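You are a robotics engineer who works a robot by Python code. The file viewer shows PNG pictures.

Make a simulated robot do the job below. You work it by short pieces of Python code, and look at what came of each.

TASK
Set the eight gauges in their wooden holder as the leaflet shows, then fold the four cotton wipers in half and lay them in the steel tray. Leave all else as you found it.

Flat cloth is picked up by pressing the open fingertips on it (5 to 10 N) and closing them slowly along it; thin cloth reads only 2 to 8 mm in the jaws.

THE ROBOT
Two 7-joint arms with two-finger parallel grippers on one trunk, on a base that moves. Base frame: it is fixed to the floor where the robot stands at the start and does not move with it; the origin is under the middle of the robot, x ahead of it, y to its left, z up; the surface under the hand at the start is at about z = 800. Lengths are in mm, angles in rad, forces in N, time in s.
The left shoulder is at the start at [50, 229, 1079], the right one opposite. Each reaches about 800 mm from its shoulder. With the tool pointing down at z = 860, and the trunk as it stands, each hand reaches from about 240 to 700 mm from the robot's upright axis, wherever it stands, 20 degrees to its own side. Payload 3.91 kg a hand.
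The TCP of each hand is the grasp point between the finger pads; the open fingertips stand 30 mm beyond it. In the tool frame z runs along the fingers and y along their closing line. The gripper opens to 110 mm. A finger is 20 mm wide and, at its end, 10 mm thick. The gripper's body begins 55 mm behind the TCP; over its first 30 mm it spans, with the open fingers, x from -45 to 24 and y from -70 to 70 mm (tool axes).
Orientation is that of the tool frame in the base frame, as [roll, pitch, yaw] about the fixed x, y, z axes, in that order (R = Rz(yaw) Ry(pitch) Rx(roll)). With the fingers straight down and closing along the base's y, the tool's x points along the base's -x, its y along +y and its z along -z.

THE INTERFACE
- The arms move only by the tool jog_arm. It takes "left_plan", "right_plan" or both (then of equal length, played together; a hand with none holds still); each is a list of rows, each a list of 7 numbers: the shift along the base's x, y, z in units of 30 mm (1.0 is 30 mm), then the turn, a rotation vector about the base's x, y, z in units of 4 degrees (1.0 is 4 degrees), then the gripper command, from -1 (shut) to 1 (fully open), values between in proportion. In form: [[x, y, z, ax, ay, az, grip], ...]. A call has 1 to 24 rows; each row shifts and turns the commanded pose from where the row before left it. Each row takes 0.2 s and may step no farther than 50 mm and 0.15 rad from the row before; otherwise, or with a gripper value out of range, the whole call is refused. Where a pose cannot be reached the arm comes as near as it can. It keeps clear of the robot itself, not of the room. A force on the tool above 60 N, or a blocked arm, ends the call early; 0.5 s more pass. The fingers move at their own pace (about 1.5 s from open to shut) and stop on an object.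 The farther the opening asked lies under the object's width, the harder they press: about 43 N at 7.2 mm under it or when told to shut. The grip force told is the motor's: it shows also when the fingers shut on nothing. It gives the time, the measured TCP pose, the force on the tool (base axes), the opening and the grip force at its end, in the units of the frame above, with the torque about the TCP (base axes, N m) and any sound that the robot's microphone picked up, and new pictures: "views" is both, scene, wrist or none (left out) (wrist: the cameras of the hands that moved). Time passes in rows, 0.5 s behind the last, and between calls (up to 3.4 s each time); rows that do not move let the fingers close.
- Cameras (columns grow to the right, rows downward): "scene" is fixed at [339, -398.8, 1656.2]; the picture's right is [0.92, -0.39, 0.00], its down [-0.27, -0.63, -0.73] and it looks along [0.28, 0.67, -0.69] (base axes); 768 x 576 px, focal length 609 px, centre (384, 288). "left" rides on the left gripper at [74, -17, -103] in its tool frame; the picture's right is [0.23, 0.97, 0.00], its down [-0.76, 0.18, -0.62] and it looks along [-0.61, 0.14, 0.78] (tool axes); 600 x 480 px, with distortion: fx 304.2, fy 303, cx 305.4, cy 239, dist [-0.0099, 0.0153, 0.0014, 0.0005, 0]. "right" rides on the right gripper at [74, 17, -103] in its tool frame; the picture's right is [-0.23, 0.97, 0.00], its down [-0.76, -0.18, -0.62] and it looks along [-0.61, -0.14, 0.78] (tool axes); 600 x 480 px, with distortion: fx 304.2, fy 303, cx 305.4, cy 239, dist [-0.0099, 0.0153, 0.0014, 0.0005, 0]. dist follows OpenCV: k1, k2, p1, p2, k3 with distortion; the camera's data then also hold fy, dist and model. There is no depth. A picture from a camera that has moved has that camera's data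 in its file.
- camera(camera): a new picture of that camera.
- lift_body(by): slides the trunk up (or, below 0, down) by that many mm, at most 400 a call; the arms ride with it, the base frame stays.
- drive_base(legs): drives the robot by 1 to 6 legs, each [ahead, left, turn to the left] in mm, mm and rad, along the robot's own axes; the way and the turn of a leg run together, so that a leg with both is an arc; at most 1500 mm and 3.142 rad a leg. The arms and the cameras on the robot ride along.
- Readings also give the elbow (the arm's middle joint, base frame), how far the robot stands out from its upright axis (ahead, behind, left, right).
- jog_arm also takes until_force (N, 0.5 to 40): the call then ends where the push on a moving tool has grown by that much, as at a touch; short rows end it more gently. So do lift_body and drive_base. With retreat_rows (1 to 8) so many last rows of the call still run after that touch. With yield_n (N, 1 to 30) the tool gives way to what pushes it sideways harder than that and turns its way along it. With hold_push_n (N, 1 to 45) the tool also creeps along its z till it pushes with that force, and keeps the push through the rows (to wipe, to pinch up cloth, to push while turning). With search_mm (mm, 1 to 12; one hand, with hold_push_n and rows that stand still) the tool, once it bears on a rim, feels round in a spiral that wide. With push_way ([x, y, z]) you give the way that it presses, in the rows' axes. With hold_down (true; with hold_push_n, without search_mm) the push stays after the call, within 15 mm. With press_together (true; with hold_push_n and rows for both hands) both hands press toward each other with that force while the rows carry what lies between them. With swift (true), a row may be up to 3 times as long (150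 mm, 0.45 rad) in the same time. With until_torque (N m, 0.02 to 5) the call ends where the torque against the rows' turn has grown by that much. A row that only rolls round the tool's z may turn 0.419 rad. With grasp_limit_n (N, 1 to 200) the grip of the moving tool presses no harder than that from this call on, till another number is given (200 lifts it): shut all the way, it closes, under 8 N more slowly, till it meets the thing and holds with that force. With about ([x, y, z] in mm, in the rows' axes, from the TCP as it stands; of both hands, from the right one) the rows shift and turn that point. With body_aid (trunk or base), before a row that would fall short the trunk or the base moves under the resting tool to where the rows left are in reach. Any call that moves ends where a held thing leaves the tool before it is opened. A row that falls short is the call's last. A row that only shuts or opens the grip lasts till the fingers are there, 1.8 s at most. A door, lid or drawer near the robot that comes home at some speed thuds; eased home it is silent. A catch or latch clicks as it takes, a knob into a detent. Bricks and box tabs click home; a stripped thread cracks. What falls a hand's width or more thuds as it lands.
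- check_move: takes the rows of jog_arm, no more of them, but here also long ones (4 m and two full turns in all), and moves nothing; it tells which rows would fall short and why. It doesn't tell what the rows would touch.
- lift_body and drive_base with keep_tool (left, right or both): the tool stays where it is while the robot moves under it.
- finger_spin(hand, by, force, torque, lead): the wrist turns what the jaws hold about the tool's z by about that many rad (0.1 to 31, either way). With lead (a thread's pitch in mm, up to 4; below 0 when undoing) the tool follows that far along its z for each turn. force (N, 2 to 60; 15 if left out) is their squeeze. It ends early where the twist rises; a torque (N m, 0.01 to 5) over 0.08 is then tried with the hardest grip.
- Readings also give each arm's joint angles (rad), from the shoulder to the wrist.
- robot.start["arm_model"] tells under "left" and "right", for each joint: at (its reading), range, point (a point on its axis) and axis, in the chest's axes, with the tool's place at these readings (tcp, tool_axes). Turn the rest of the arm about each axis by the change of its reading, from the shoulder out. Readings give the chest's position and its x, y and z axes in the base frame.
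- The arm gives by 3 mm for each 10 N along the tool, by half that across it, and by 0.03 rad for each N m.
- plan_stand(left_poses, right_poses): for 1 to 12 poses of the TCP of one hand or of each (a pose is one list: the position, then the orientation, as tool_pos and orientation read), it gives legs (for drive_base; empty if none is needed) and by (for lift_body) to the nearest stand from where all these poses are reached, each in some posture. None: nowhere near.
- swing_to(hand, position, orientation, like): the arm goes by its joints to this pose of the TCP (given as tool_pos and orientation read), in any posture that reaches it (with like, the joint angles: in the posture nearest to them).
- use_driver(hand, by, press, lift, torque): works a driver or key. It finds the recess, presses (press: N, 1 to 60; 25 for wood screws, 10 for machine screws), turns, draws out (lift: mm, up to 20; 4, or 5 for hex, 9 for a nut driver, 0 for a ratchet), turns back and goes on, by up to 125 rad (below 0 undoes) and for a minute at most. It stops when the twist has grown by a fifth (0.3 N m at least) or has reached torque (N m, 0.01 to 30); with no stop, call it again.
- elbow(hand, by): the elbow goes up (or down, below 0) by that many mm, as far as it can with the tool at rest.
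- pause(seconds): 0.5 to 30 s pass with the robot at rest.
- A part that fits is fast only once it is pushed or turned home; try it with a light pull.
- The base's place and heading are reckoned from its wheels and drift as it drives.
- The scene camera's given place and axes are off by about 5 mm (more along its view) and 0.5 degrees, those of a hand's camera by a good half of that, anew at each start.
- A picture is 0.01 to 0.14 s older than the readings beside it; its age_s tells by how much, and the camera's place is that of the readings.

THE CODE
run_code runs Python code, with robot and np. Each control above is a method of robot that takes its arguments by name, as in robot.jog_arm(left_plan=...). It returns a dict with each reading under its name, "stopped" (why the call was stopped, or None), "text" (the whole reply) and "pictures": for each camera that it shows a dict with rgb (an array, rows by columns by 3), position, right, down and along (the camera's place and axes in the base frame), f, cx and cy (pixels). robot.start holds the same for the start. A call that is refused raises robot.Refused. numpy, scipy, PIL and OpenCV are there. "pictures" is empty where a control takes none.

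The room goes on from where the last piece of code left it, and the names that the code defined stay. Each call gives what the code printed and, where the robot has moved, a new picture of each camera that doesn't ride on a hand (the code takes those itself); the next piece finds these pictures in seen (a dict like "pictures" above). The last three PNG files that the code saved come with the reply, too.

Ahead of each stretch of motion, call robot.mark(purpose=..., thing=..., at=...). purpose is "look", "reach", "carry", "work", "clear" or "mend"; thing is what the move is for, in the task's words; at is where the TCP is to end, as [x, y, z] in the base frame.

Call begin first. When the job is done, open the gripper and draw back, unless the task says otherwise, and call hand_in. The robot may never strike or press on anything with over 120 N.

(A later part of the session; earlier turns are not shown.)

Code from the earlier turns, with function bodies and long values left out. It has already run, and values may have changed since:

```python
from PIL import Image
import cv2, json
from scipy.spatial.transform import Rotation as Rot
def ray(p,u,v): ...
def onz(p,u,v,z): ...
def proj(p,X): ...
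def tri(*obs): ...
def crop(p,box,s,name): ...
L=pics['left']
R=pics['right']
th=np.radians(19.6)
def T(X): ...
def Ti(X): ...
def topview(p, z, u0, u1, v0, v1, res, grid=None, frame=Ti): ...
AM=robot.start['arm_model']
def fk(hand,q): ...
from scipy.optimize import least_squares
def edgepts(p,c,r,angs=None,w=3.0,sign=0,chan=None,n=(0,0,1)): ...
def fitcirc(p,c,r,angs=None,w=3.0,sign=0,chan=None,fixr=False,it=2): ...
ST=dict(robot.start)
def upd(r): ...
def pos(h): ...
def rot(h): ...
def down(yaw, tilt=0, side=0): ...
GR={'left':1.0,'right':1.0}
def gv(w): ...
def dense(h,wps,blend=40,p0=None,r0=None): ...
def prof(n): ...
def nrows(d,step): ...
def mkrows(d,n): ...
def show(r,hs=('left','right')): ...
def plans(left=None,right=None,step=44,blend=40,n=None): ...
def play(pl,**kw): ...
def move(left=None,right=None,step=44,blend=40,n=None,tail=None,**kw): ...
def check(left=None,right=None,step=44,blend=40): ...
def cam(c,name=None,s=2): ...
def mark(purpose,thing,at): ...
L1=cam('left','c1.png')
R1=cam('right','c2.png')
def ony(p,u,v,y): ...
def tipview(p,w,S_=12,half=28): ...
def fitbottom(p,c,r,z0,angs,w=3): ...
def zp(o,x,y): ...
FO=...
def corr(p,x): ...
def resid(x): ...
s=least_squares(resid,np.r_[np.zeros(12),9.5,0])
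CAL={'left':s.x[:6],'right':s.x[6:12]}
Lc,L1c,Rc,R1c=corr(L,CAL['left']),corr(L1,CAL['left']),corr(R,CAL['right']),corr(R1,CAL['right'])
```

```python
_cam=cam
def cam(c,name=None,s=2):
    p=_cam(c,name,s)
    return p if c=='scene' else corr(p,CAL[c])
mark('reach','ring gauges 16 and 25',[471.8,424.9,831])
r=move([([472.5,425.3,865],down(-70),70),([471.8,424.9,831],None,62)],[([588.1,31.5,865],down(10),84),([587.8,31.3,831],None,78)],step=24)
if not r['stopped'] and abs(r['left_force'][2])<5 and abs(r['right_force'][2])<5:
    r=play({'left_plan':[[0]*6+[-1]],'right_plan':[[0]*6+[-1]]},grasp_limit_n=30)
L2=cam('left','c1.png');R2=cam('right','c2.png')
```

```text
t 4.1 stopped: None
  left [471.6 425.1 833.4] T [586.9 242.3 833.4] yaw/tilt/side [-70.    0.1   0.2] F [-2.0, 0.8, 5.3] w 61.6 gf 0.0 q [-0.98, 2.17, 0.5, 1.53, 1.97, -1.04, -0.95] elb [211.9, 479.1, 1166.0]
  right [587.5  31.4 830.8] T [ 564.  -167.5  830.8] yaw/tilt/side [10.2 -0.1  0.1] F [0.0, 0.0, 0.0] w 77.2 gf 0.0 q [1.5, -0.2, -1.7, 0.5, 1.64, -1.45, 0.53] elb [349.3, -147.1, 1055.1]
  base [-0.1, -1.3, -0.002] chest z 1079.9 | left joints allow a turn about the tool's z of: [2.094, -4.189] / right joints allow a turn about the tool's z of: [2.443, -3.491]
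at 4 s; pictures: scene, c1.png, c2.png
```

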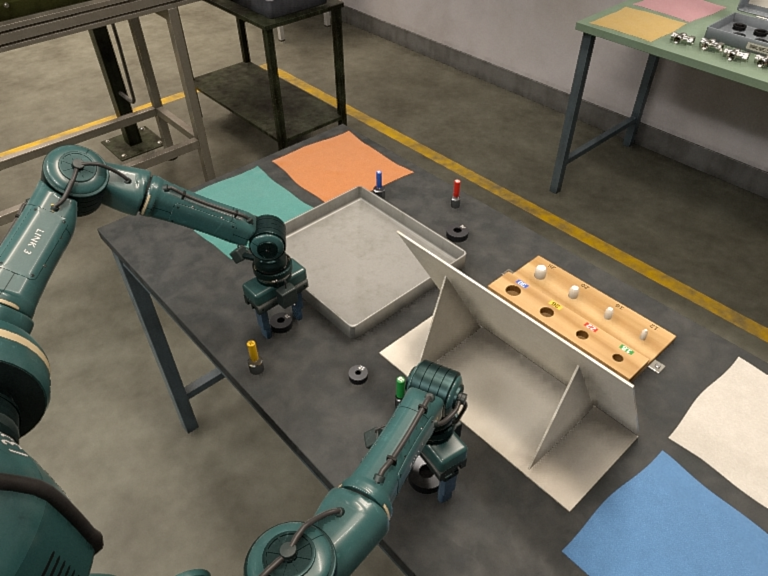

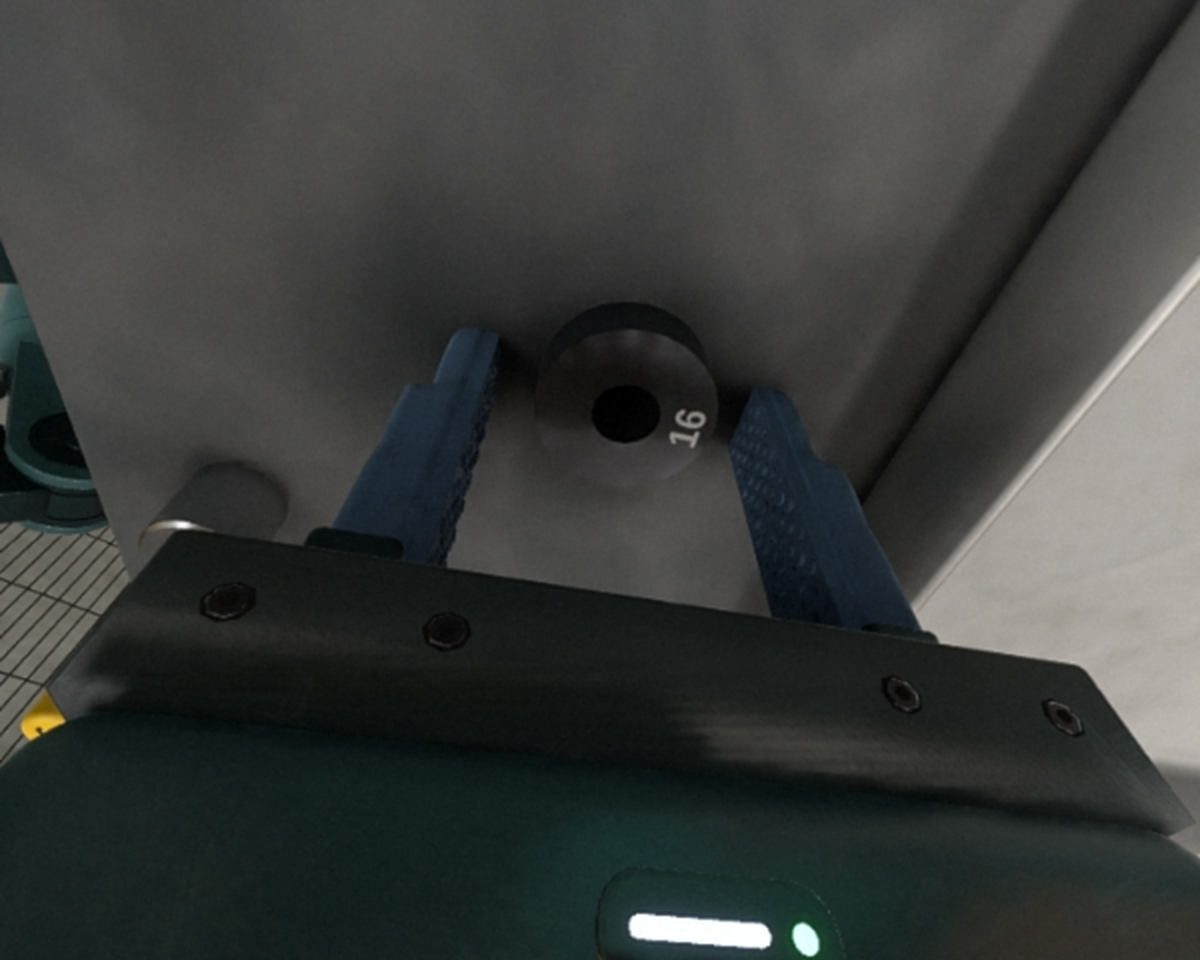

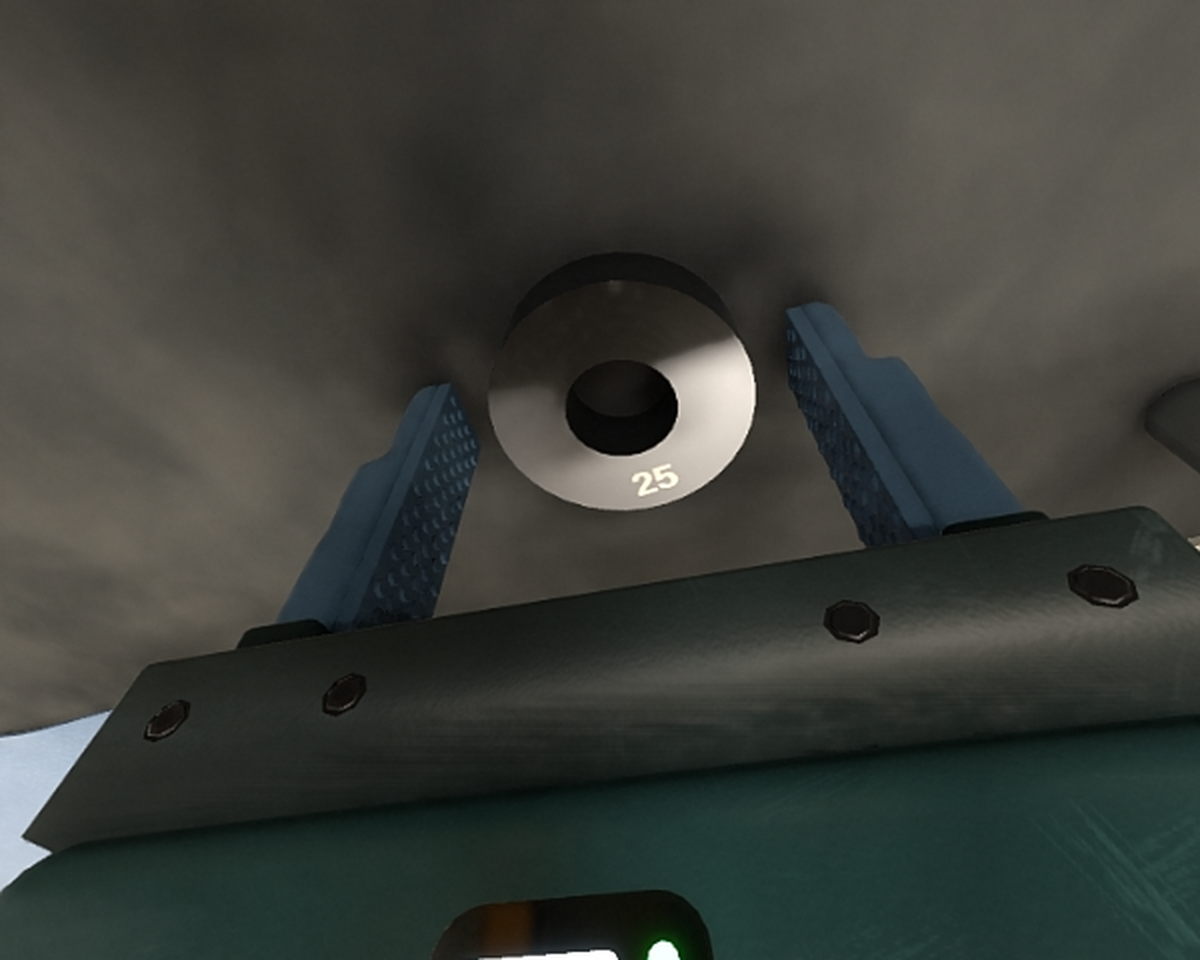

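```python
for z in (810,815,820):
    print(z,' r25 R2',fitcirc(R2,onz(R2,311,203,z),12.5,sign=1,w=5),' r16 L2',fitcirc(L2,onz(L2,312.5,206.5,z),8,sign=1,w=4))
Image.fromarray(np.vstack([tipview(L2,61.6),tipview(R2,77.2)])).save('c3.png')
r=play({'left_plan':[[0.03,0,5/30,0,0,0,gv(56)],[0]*6+[-1]],'right_plan':[[0]*6+[gv(72)],[0]*6+[-1]]},grasp_limit_n=30)
L3=cam('left','c1.png');R3=cam('right','c2.png')
```

```text
810  r25 R2 (array([589.4,  31.3, 810. ]), 12.84, 0.06, 72)  r16 L2 (array([473.2, 424. , 810. ]), 8.25, 0.05, 72)
815  r25 R2 (array([586.3,  31.4, 815. ]), 12.29, 0.05, 72)  r16 L2 (array([471.4, 426.6, 815. ]), 7.92, 0.05, 72)
820  r25 R2 (array([583.2,  31.4, 820. ]), 11.75, 0.04, 72)  r16 L2 (array([469.5, 429.2, 820. ]), 7.58, 0.05, 72)
-1 origin [221 156] [[251.0, 165.5], [246.3, 201.6]]
1 origin [342 180] [[377.1, 192.1], [363.1, 224.3]]
-1 origin [206 178] [[226.0, 189.5], [241.1, 222.8]]
1 origin [364 145] [[391.2, 153.7], [393.8, 192.6]]
t 5.7 stopped: None
  left [472.9 425.9 836. ] T [588.4 242.6 836. ] yaw/tilt/side [-70.    0.5   0. ] F [0.6, 0.2, 0.1] w 41.3 gf 26.7 q [-0.98, 2.17, 0.5, 1.52, 1.98, -1.05, -0.96] elb [211.9, 480.2, 1166.1]
  right [587.5  31.1 831.6] T [ 563.9 -167.8  831.6] yaw/tilt/side [10.1 -0.1  0.2] F [-0.4, 0.2, 2.7] w 56.7 gf 25.6 q [1.5, -0.2, -1.7, 0.51, 1.64, -1.45, 0.53] elb [349.0, -149.0, 1055.0]
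  base [-0.1, -1.3, -0.002] chest z 1079.9 | left joints allow a turn about the tool's z of: [2.094, -4.189] / right joints allow a turn about the tool's z of: [2.443, -3.491]
at 6 s; pictures: scene, c3.png, c1.png, c2.png
```

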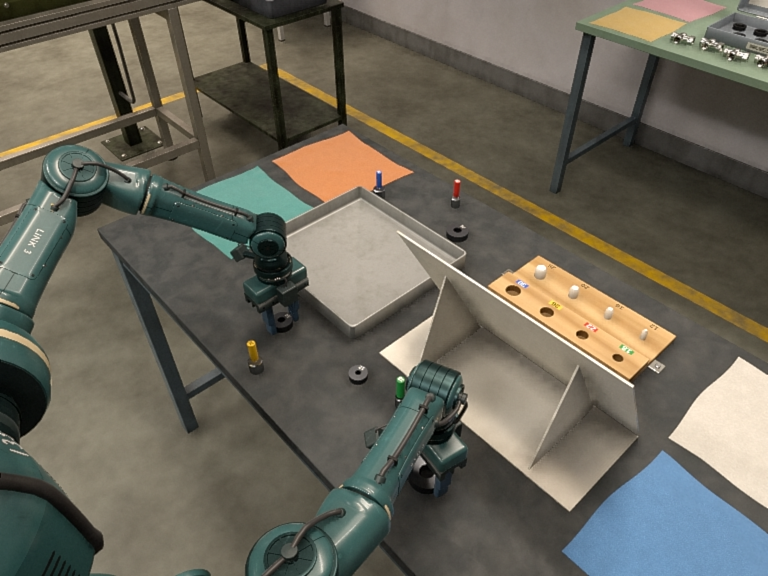

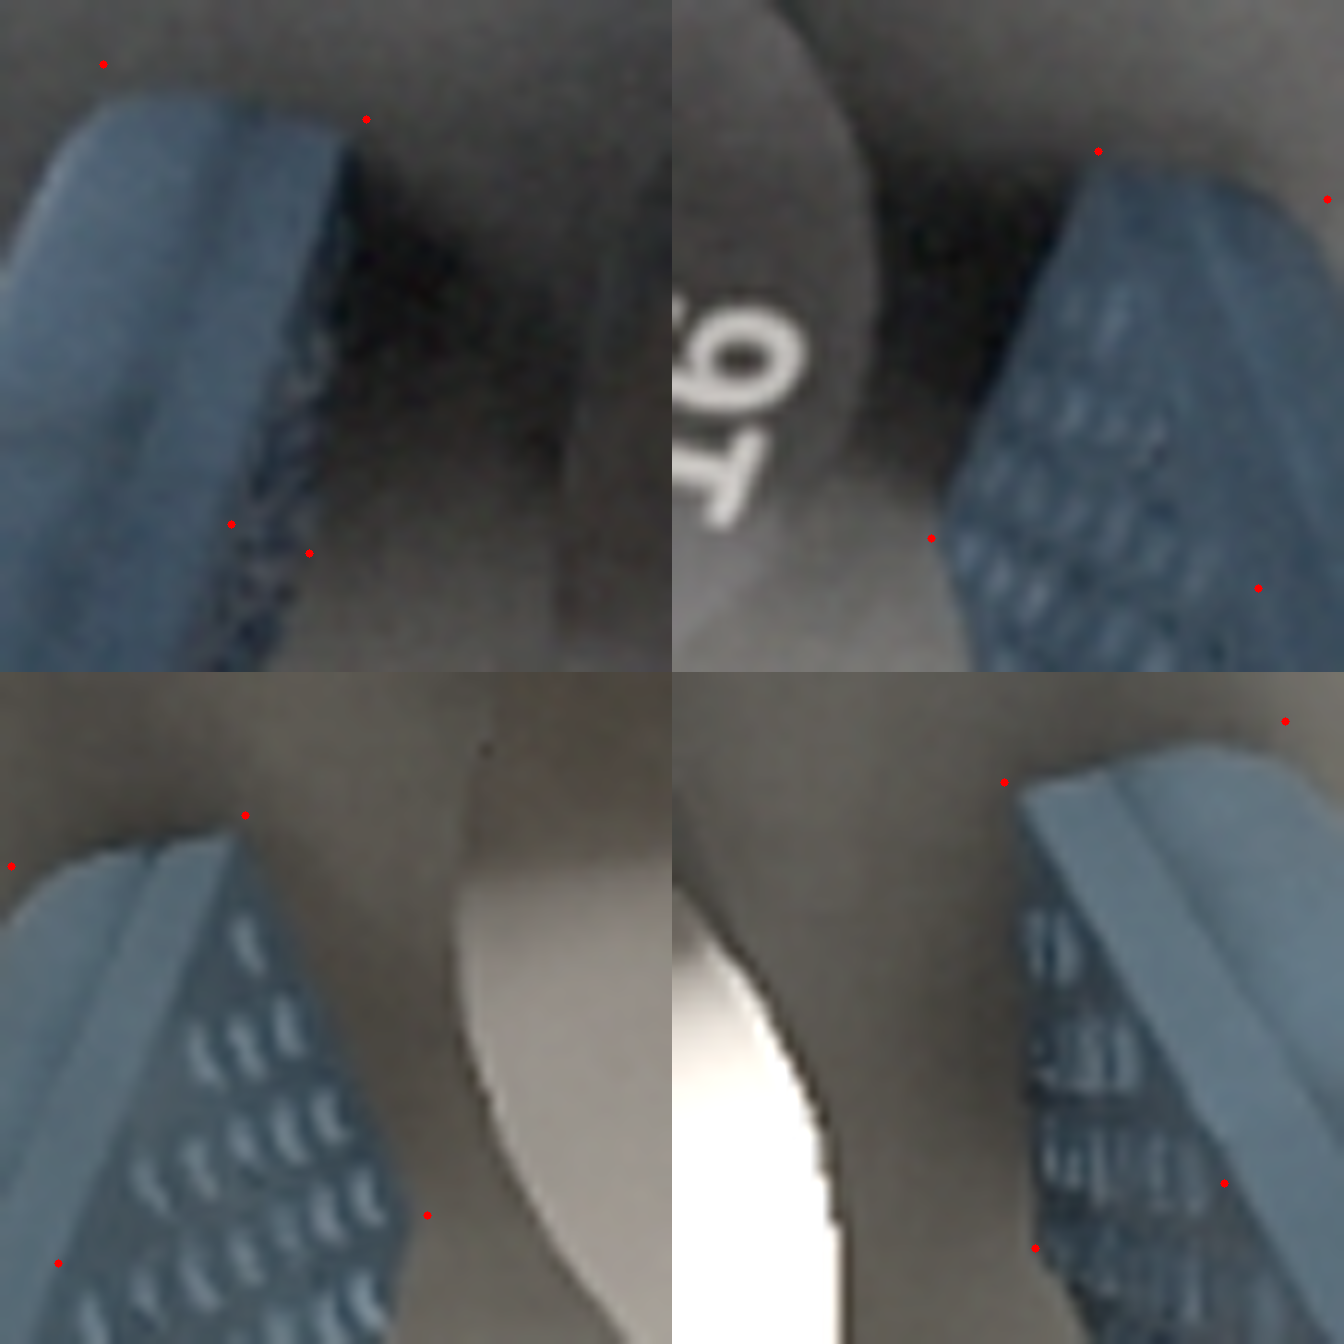

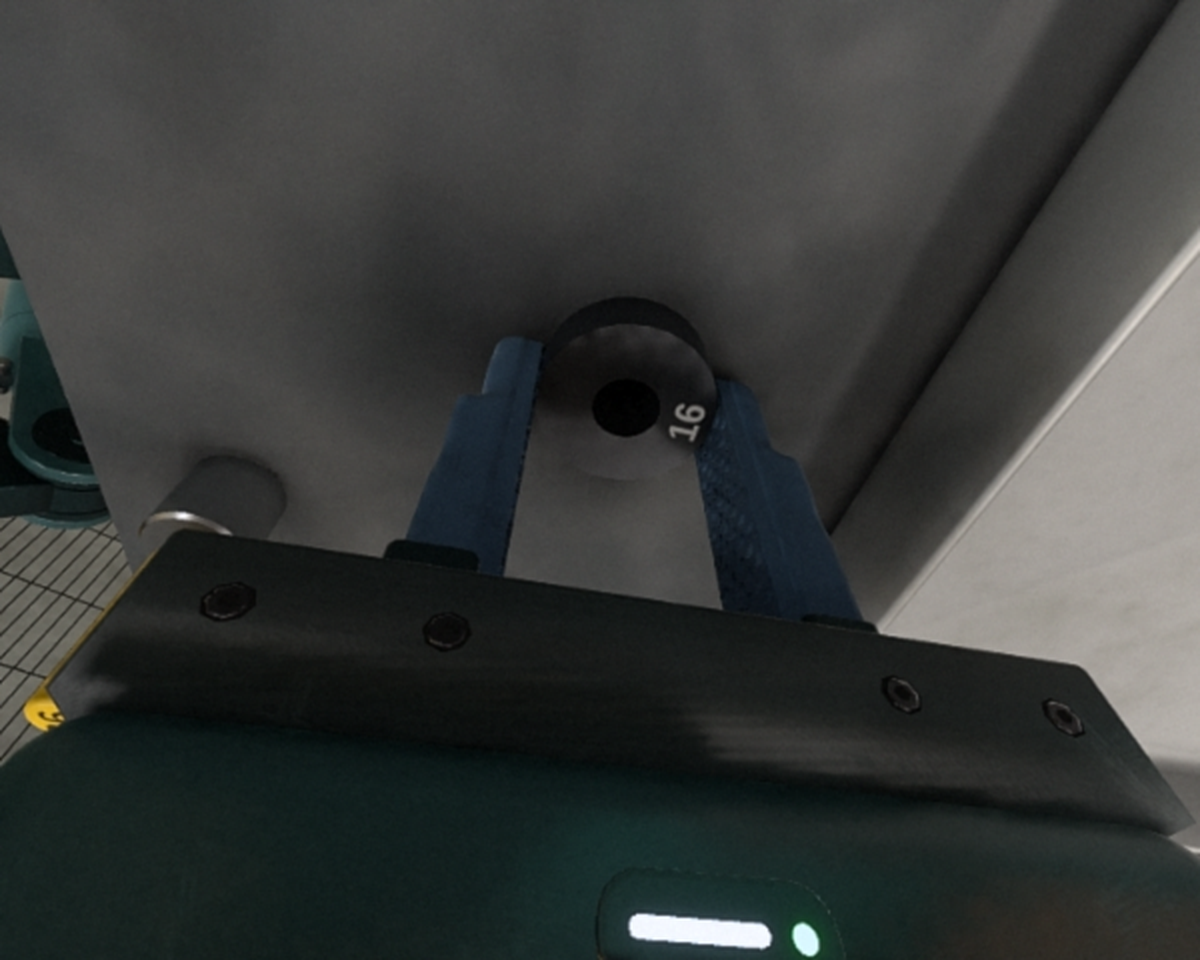

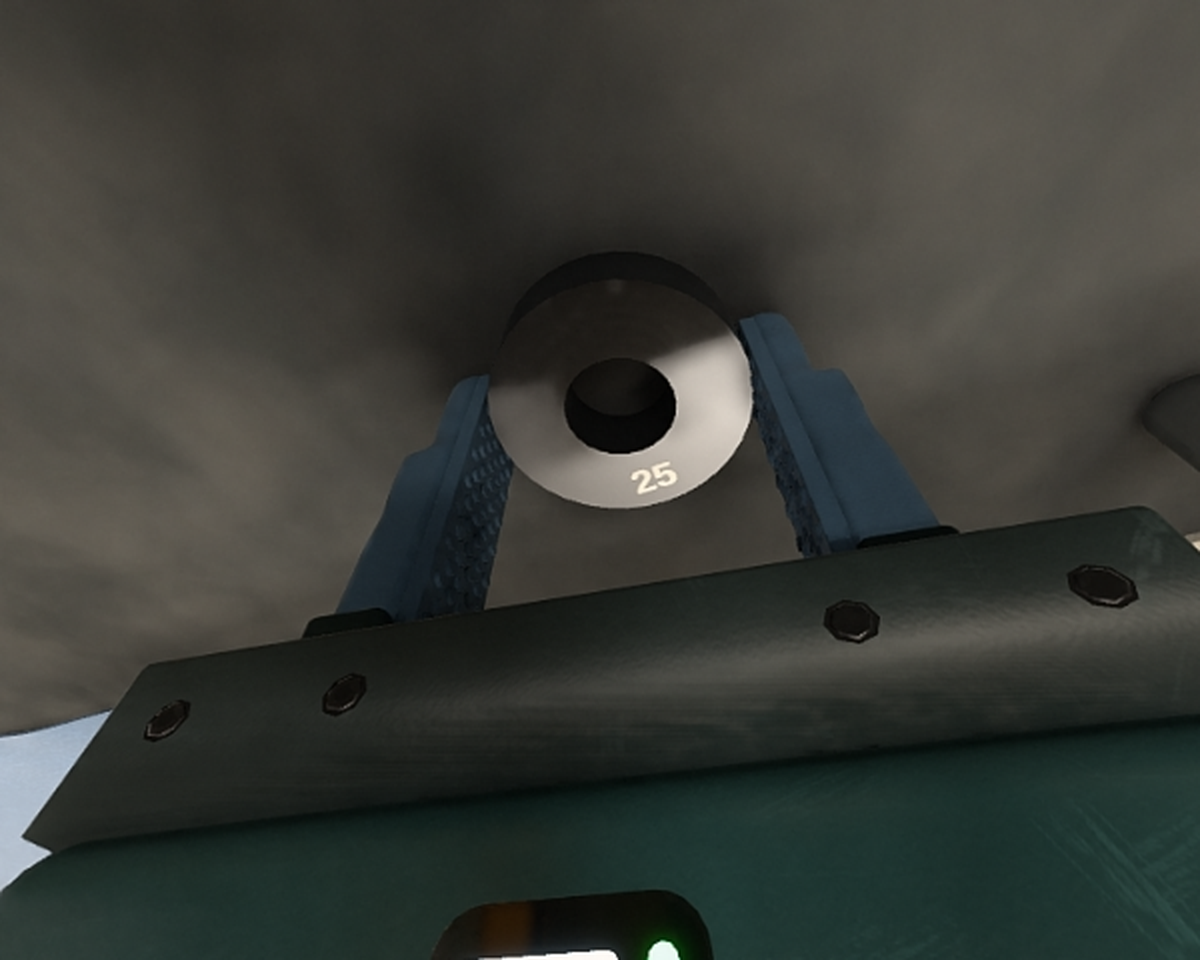

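```python
S1=cam('scene')
crop(S1,(235,170,485,350),5,'c1.png')
Image.fromarray(topview(Lc,840,550,1000,50,550,.5,50)).save('c2.png')
Image.fromarray(topview(L1c,840,550,1000,50,550,.5,50)).save('c3.png')
print('ring12',fitcirc(Rc,onz(Rc,489,152,815),17,sign=-1),fitcirc(S1,onz(S1,358,372,815),17,sign=-1))
print('green top',tri((Rc,260+826/5-.5,110+597/5-.5),(Lc,227/6-.5,180+472/6-.5)),tri((Rc,260+826/5-.5,110+597/5-.5),(R1c,596,200)))
```

```text
ring12 (array([556.8, 252.9, 815. ]), 16.89, 0.11, 72) (array([557.1, 240.9, 815. ]), 17.0, 0.18, 72)
green top (array([598. , 167.3, 878.8]), [2.2, 2.2]) (array([603.8, 169.6, 869.5]), [0.6, 0.6])
at 6 s; pictures: c1.png, c2.png, c3.png
```

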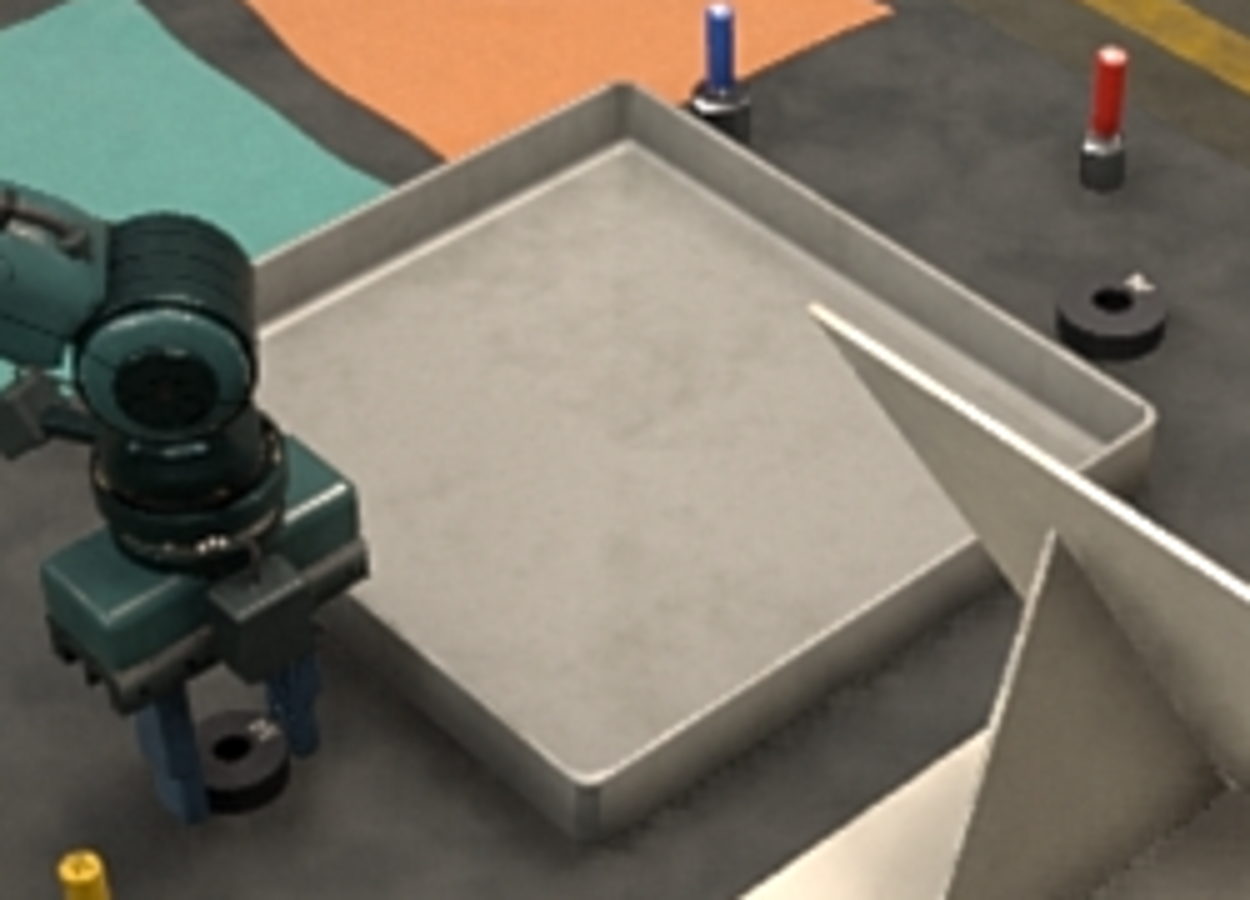

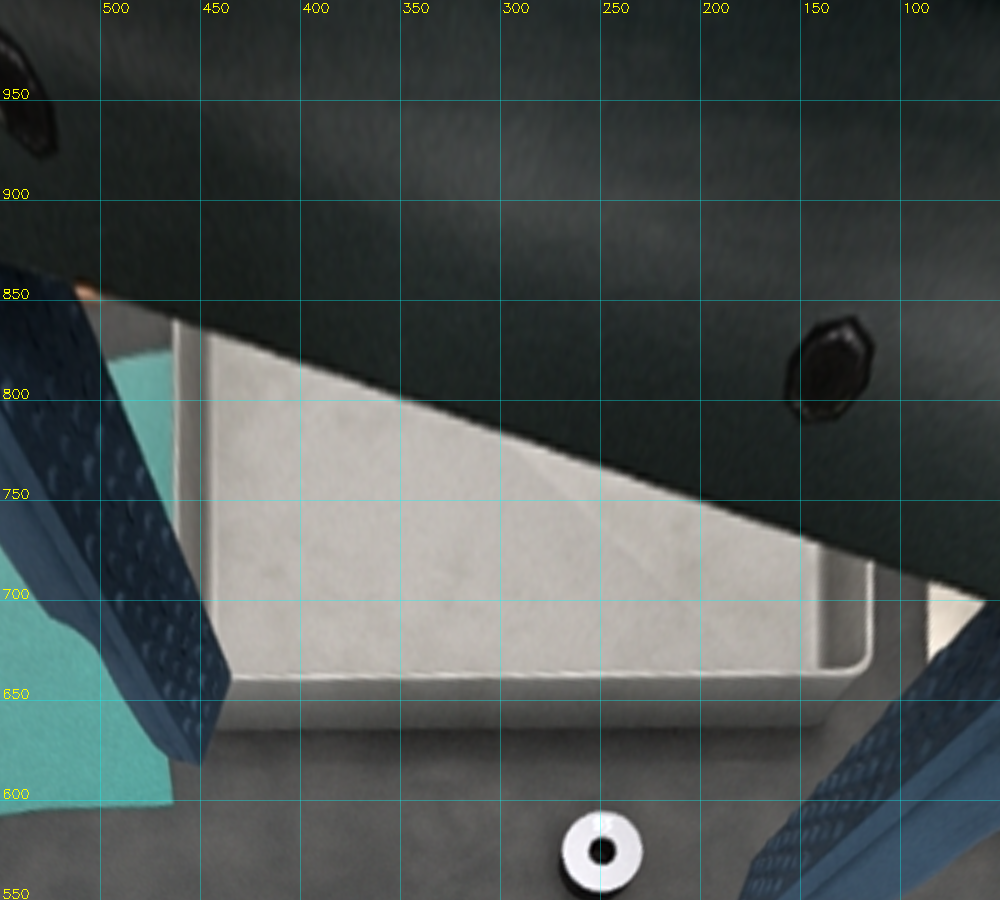

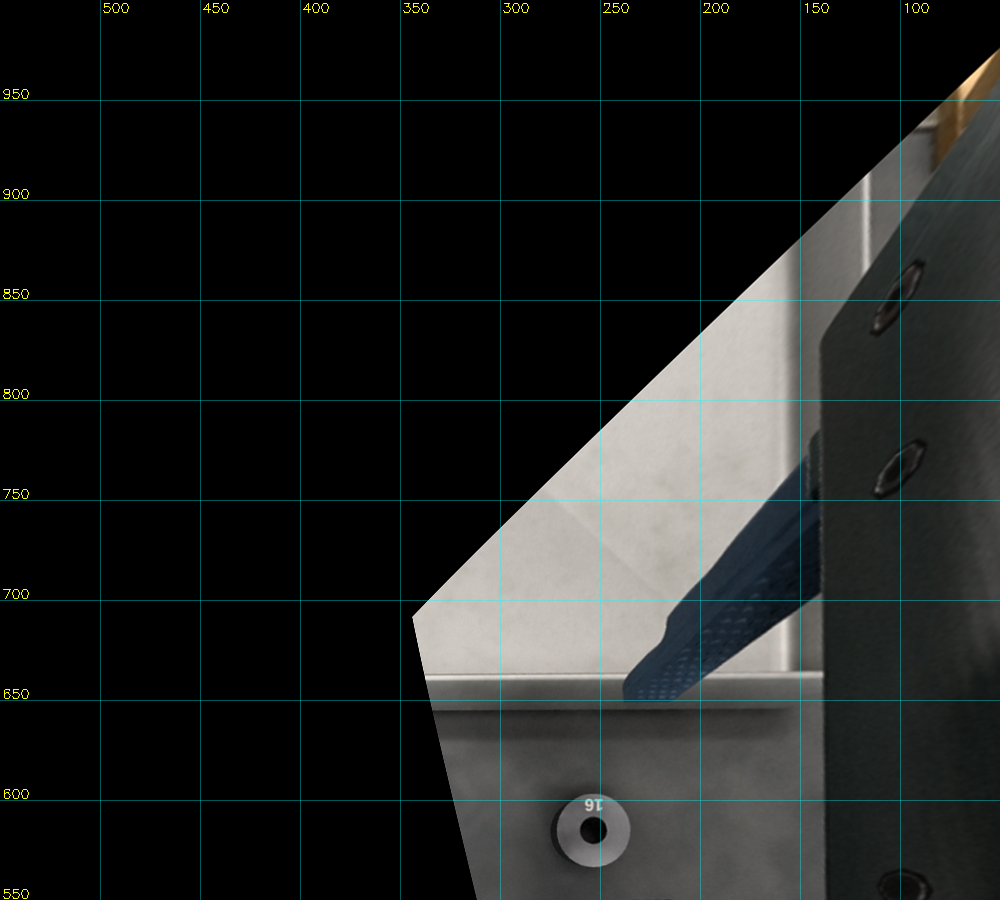

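```python
print('foot2',T(onz(L1c,8,165,0)),'foot1',T(onz(Rc,155,135,0)))
for z in (0,100,150,200):
    print(z,T(onz(Rc,57,0,z)),T(onz(Rc,133,152,z)),T(onz(L1c,84,240,z)))
def ik(hand,p,Rt,q0,elbow=None,w_el=0.0):
    rg=np.array(AM[hand]['range'])
    def f(q):
        P,M,pts,_=fk(hand,q)
        e=[*(P-p),*(Rot.from_matrix(M)*Rt.inv()).as_rotvec()*300,*((q-q0)*1.5)]
        if elbow is not None: e+=list((pts[3]-elbow)*w_el)
        return e
    s=least_squares(f,np.clip(q0,rg[:,0]+.021,rg[:,1]-.021),bounds=(rg[:,0]+.02,rg[:,1]-.02))
    return s.x,np.linalg.norm(s.fun[:6]),fk(hand,s.x)[2][3]
def chest():
    return np.array(ST['chest position'],float),Rot.from_matrix(np.array(ST['chest axes'],float).T)
def sim(hand,wps,n=15,q=None,p0=None,r0=None,ch=None,verbose=True):
    d=dense(hand,wps,40,p0,r0);q=np.array(ST[hand+'_joint angles']) if q is None else q
    c,Rc_=ch or chest();worst=0
    for i in np.linspace(0,399,n).astype(int)[1:]:
        q,e,el=ik(hand,Rc_.inv().apply(d[1][i]-c),Rc_.inv()*d[2](min(d[0][i],d[3][0][-1])),q);worst=max(worst,e)
    if verbose: print(hand,'q',np.round(q,2).tolist(),'err',round(worst,1),'elbow(robot)',el+[0,0,c[2]])
    return q
for t in ([340,-230,930],[360,-200,930],[360,-230,900],[380,-280,930]):
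    sim('right',[([580,20,900],),(t,down(0))])
for t in ([470,230,900],[470,200,910]):
  for yw in (-70,-45,0):
    sim('left',[([472,420,890],),(t,down(yw))])
```

```text
foot2 [-333.4 -368.6    0. ] foot1 [ 426.4 -730.1    0. ]
0 [  12.3 -651.9    0. ] [ 425.2 -854.2    0. ] [-147.8 -670.5    0. ]
100 [  45.9 -598.4  100. ] [ 422.3 -782.8  100. ] [ -75.5 -571.8  100. ]
150 [  62.6 -571.7  150. ] [ 420.8 -747.1  150. ] [ -39.4 -522.5  150. ]
200 [  79.4 -544.9  200. ] [ 419.3 -711.4  200. ] [  -3.3 -473.1  200. ]
right q [1.77, 1.11, -1.64, 2.27, 1.71, -1.6, 1.16] err 0.0 elbow(robot) [ 203.3 -497.5 1109.7]
right q [1.76, 0.97, -1.64, 2.19, 1.71, -1.58, 1.22] err 0.0 elbow(robot) [ 237.3 -474.4 1114.8]
right q [1.71, 1.08, -1.7, 2.21, 1.63, -1.53, 1.13] err 0.0 elbow(robot) [ 213.5 -492.3 1100.7]
right q [1.76, 1.18, -1.65, 2.11, 1.68, -1.61, 0.93] err 0.0 elbow(robot) [ 184.6 -507.9 1104.5]
left q [-0.9, 2.52, 0.66, 1.76, 2.07, -1.06, -0.47] err 0.0 elbow(robot) [ 263.4  399.3 1228.1]
left q [-0.88, 2.55, 0.62, 1.76, 2.11, -1.03, -0.05] err 0.0 elbow(robot) [ 263.2  393.4 1234.8]
left q [-0.88, 2.55, 0.62, 1.76, 2.11, -1.03, 0.73] err 0.0 elbow(robot) [ 263.2  393.4 1234.8]
left q [-0.95, 2.55, 0.77, 1.75, 2.05, -1.12, -0.39] err 0.0 elbow(robot) [ 273.1  391.5 1222.5]
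left q [-0.95, 2.55, 0.77, 1.75, 2.05, -1.12, 0.05] err 0.0 elbow(robot) [ 273.1  391.5 1222.5]
left q [-0.95, 2.55, 0.77, 1.75, 2.05, -1.12, 0.84] err 0.0 elbow(robot) [ 273.1  391.5 1222.4]
at 6 s; pictures: none, as the robot has not moved
```

```python
def leg(cur,tgt):
    dth=tgt[2]-cur[2];d=Rot.from_euler('z',-cur[2]).apply([tgt[0]-cur[0],tgt[1]-cur[1],0])[:2]
    if abs(dth)>1e-4:
        V=np.array([[np.sin(dth),-(1-np.cos(dth))],[1-np.cos(dth),np.sin(dth)]])/dth;d=np.linalg.solve(V,d)
    return [float(d[0]),float(d[1]),float(dth)]
def stand(u,v,hd): 
    p=Ti([u,v,0]);return [p[0],p[1],th+np.radians(hd)]
def base(): return list(ST['robot x, y, heading'])
mark('carry','ring gauges 16 and 25',[473,420,900])
r=move([([473,424,870],),([478,405,900],down(-70))],[([586,29,870],),(Ti([555,-200,915]),down(15))],step=30)
lg=leg(base(),stand(195,30,0));print(lg)
mark('carry','ring gauge 16',Ti([673,435,900]))
r=upd(robot.drive_base(legs=[lg],keep_tool='right'));show(r);print(T([*base()[:2],0]),np.degrees(base()[2]),r['stands out'])
L4=cam('left','c1.png');R4=cam('right','c2.png')
```

```text
t 7.2 stopped: None
  left [478.3 405.  900.2] T [586.4 221.1 900.2] yaw/tilt/side [-70.1  -0.3  -0.1] F [0.2, -0.2, -1.5] w 41.3 gf 27.3 q [-0.85, 2.2, 0.53, 1.56, 2.01, -1.2, -0.91] elb [204.8, 472.9, 1193.7]
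  right [590.8  -2.  914.2] T [ 555.9 -200.1  914.2] yaw/tilt/side [15.  -0.1  0. ] F [0.0, 0.2, -2.9] w 56.7 gf 25.8 q [1.65, -0.05, -1.66, 0.7, 1.69, -1.57, 0.49] elb [358.1, -193.1, 1102.0]
  base [-0.1, -1.3, -0.002] chest z 1080.0 | left joints allow a turn about the tool's z of: [2.094, -4.189] / right joints allow a turn about the tool's z of: [2.443, -3.491]
[188.231145591225, 64.52225804069114, 0.3440845333908886]
t 11.8 stopped: None
  left [482.  638.2 900.2] T [668.2 439.5 900.2] yaw/tilt/side [-49.9  -0.2  -0. ] F [-0.2, -0.1, -1.4] w 41.3 gf 27.5 q [-0.84, 2.2, 0.53, 1.56, 2.01, -1.2, -0.91] elb [201.0, 608.7, 1192.9]
  right [590.2  -0.2 914.2] T [ 555.9 -198.2  914.2] yaw/tilt/side [15.4  0.1 -0.2] F [-0.1, 0.1, -2.7] w 56.7 gf 25.6 q [1.75, 1.08, -1.68, 2.21, 1.66, -1.56, 1.2] elb [541.1, -296.1, 1105.9]
  base [169.4, 97.2, 0.351] chest z 1078.3 | 
[192.2  34.7   0. ] 20.110818609091893 [540.0, 300.0, 540.0, 560.0]
at 12 s; pictures: scene, c1.png, c2.png
```

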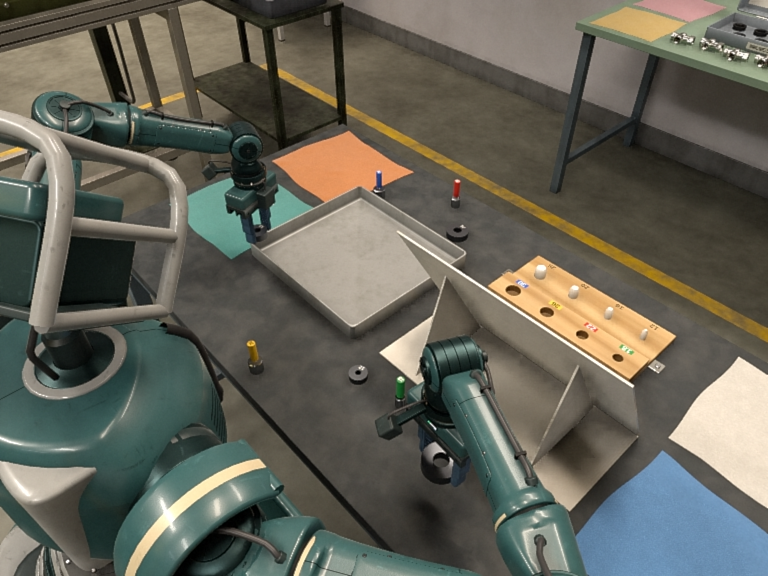

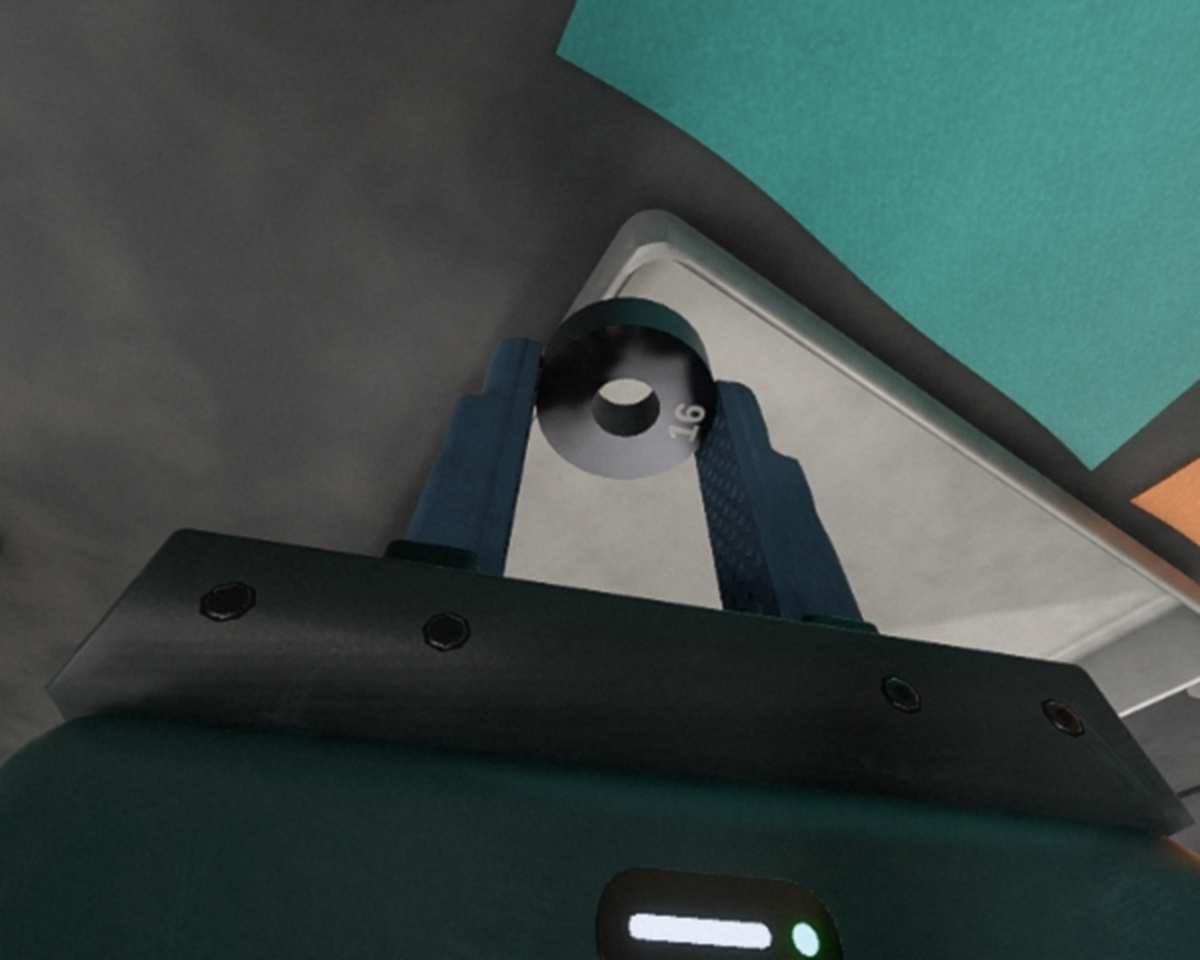

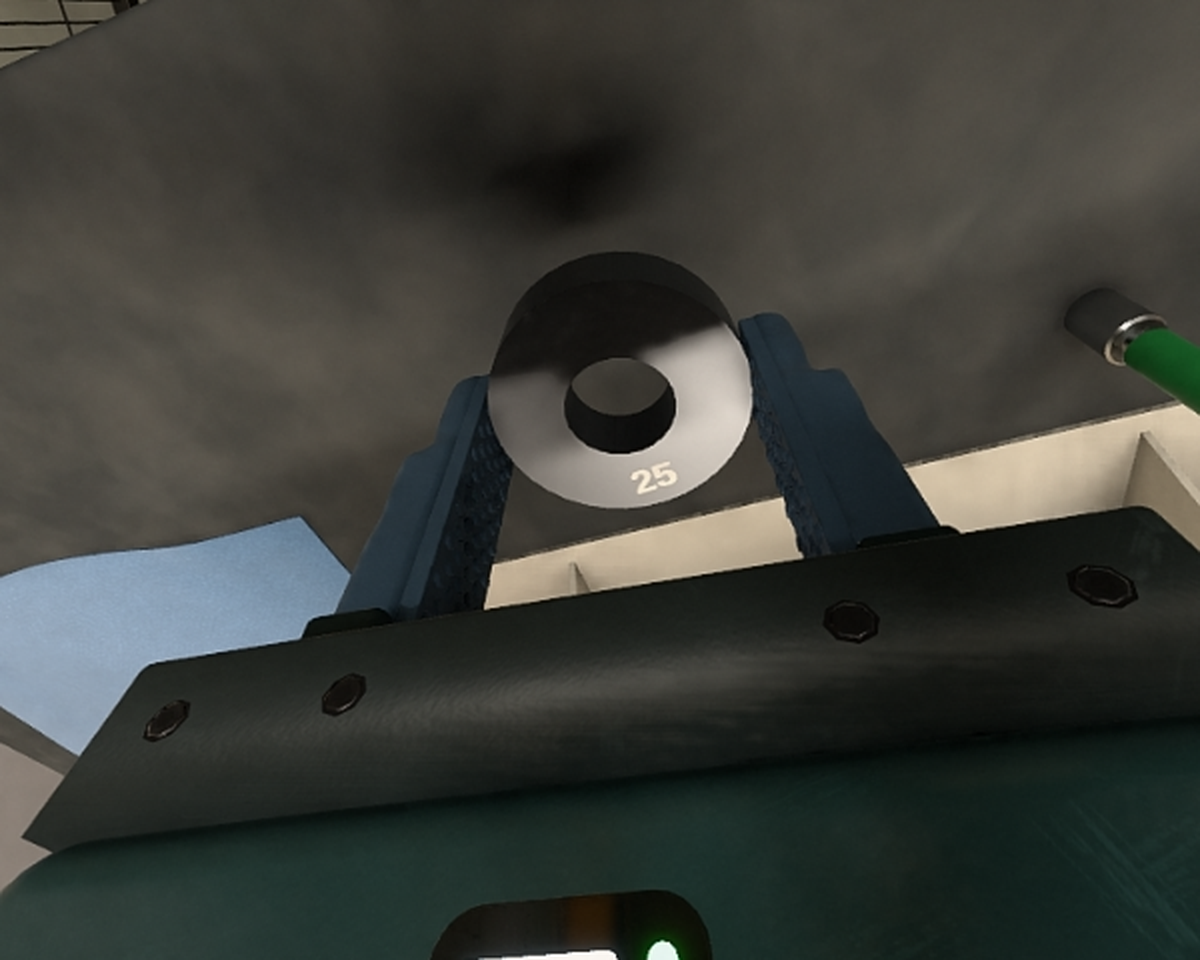

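```python
def D(yaw,tilt=0,side=0): return down(yaw+np.degrees(th),tilt,side)
def lower(h,d,f=4,per=3,**kw):
    n=int(np.ceil(d/per));return play({h+'_plan':[[0,0,-d/n/30,0,0,0,GR[h]]]*n},until_force=f,**kw)
def grip(h,w,**kw): return play({h+'_plan':[[0]*6+[gv(w)]]},**kw)
w=[(Ti([790,345,895]),D(-35)),(Ti([815,325,848]),D(-25))]
sim('left',w);check(w)
mark('carry','ring gauge 16',Ti([815,325,839]))
r=move(w,step=40)
r=lower('left',14)
L5=cam('left','c1.png')
```

```text
left q [-1.13, 2.55, 0.67, 1.27, 2.15, -1.03, -0.08] err 60.9 elbow(robot) [ 295.2  392.7 1176.2]
check: left hand would fall short: row 5, 6, 7, 8 (row 5: joint 1, 2 at its end (1 is at the shoulder); short by 5.0 mm and 0.017 rad; another posture of the arm reaches the last pose; with body_aid the robot looks for a place from which the rows are in reach)
t 13.5 stopped: None
  left [607.8 596.5 894.6] T [772.7 358.  894.6] yaw/tilt/side [-19.9   0.1   0.4] F [-0.2, 0.1, -1.2] w 41.3 gf 27.4 q [-1.16, 2.56, 0.74, 1.12, 2.16, -1.23, -0.41] elb [321.0, 561.1, 1172.1]
  base [169.4, 97.3, 0.351] chest z 1078.1 | left hand out of reach, approached as far as the arm can: row 6 (row 6: joint 1, 2 at its end (1 is at the shoulder); short by 13.0 mm and 0.052 rad) / left joints allow a turn about the tool's z of: [2.443, -3.316]
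t 14.6 stopped: None
  left [606.2 595.8 887. ] T [770.9 357.9 887. ] yaw/tilt/side [-20.    0.1   0.4] F [-0.2, 0.0, -1.2] w 41.3 gf 27.5 q [-1.17, 2.56, 0.74, 1.13, 2.16, -1.22, -0.4] elb [321.1, 562.0, 1170.1]
  base [169.5, 97.3, 0.351] chest z 1078.1 | left hand out of reach, approached as far as the arm can: row 4 (row 4: joint 1, 2 at its end (1 is at the shoulder); short by 4.0 mm and 0.0 rad) / left joints allow a turn about the tool's z of: [2.618, -3.316]
at 15 s; pictures: scene, c1.png
```

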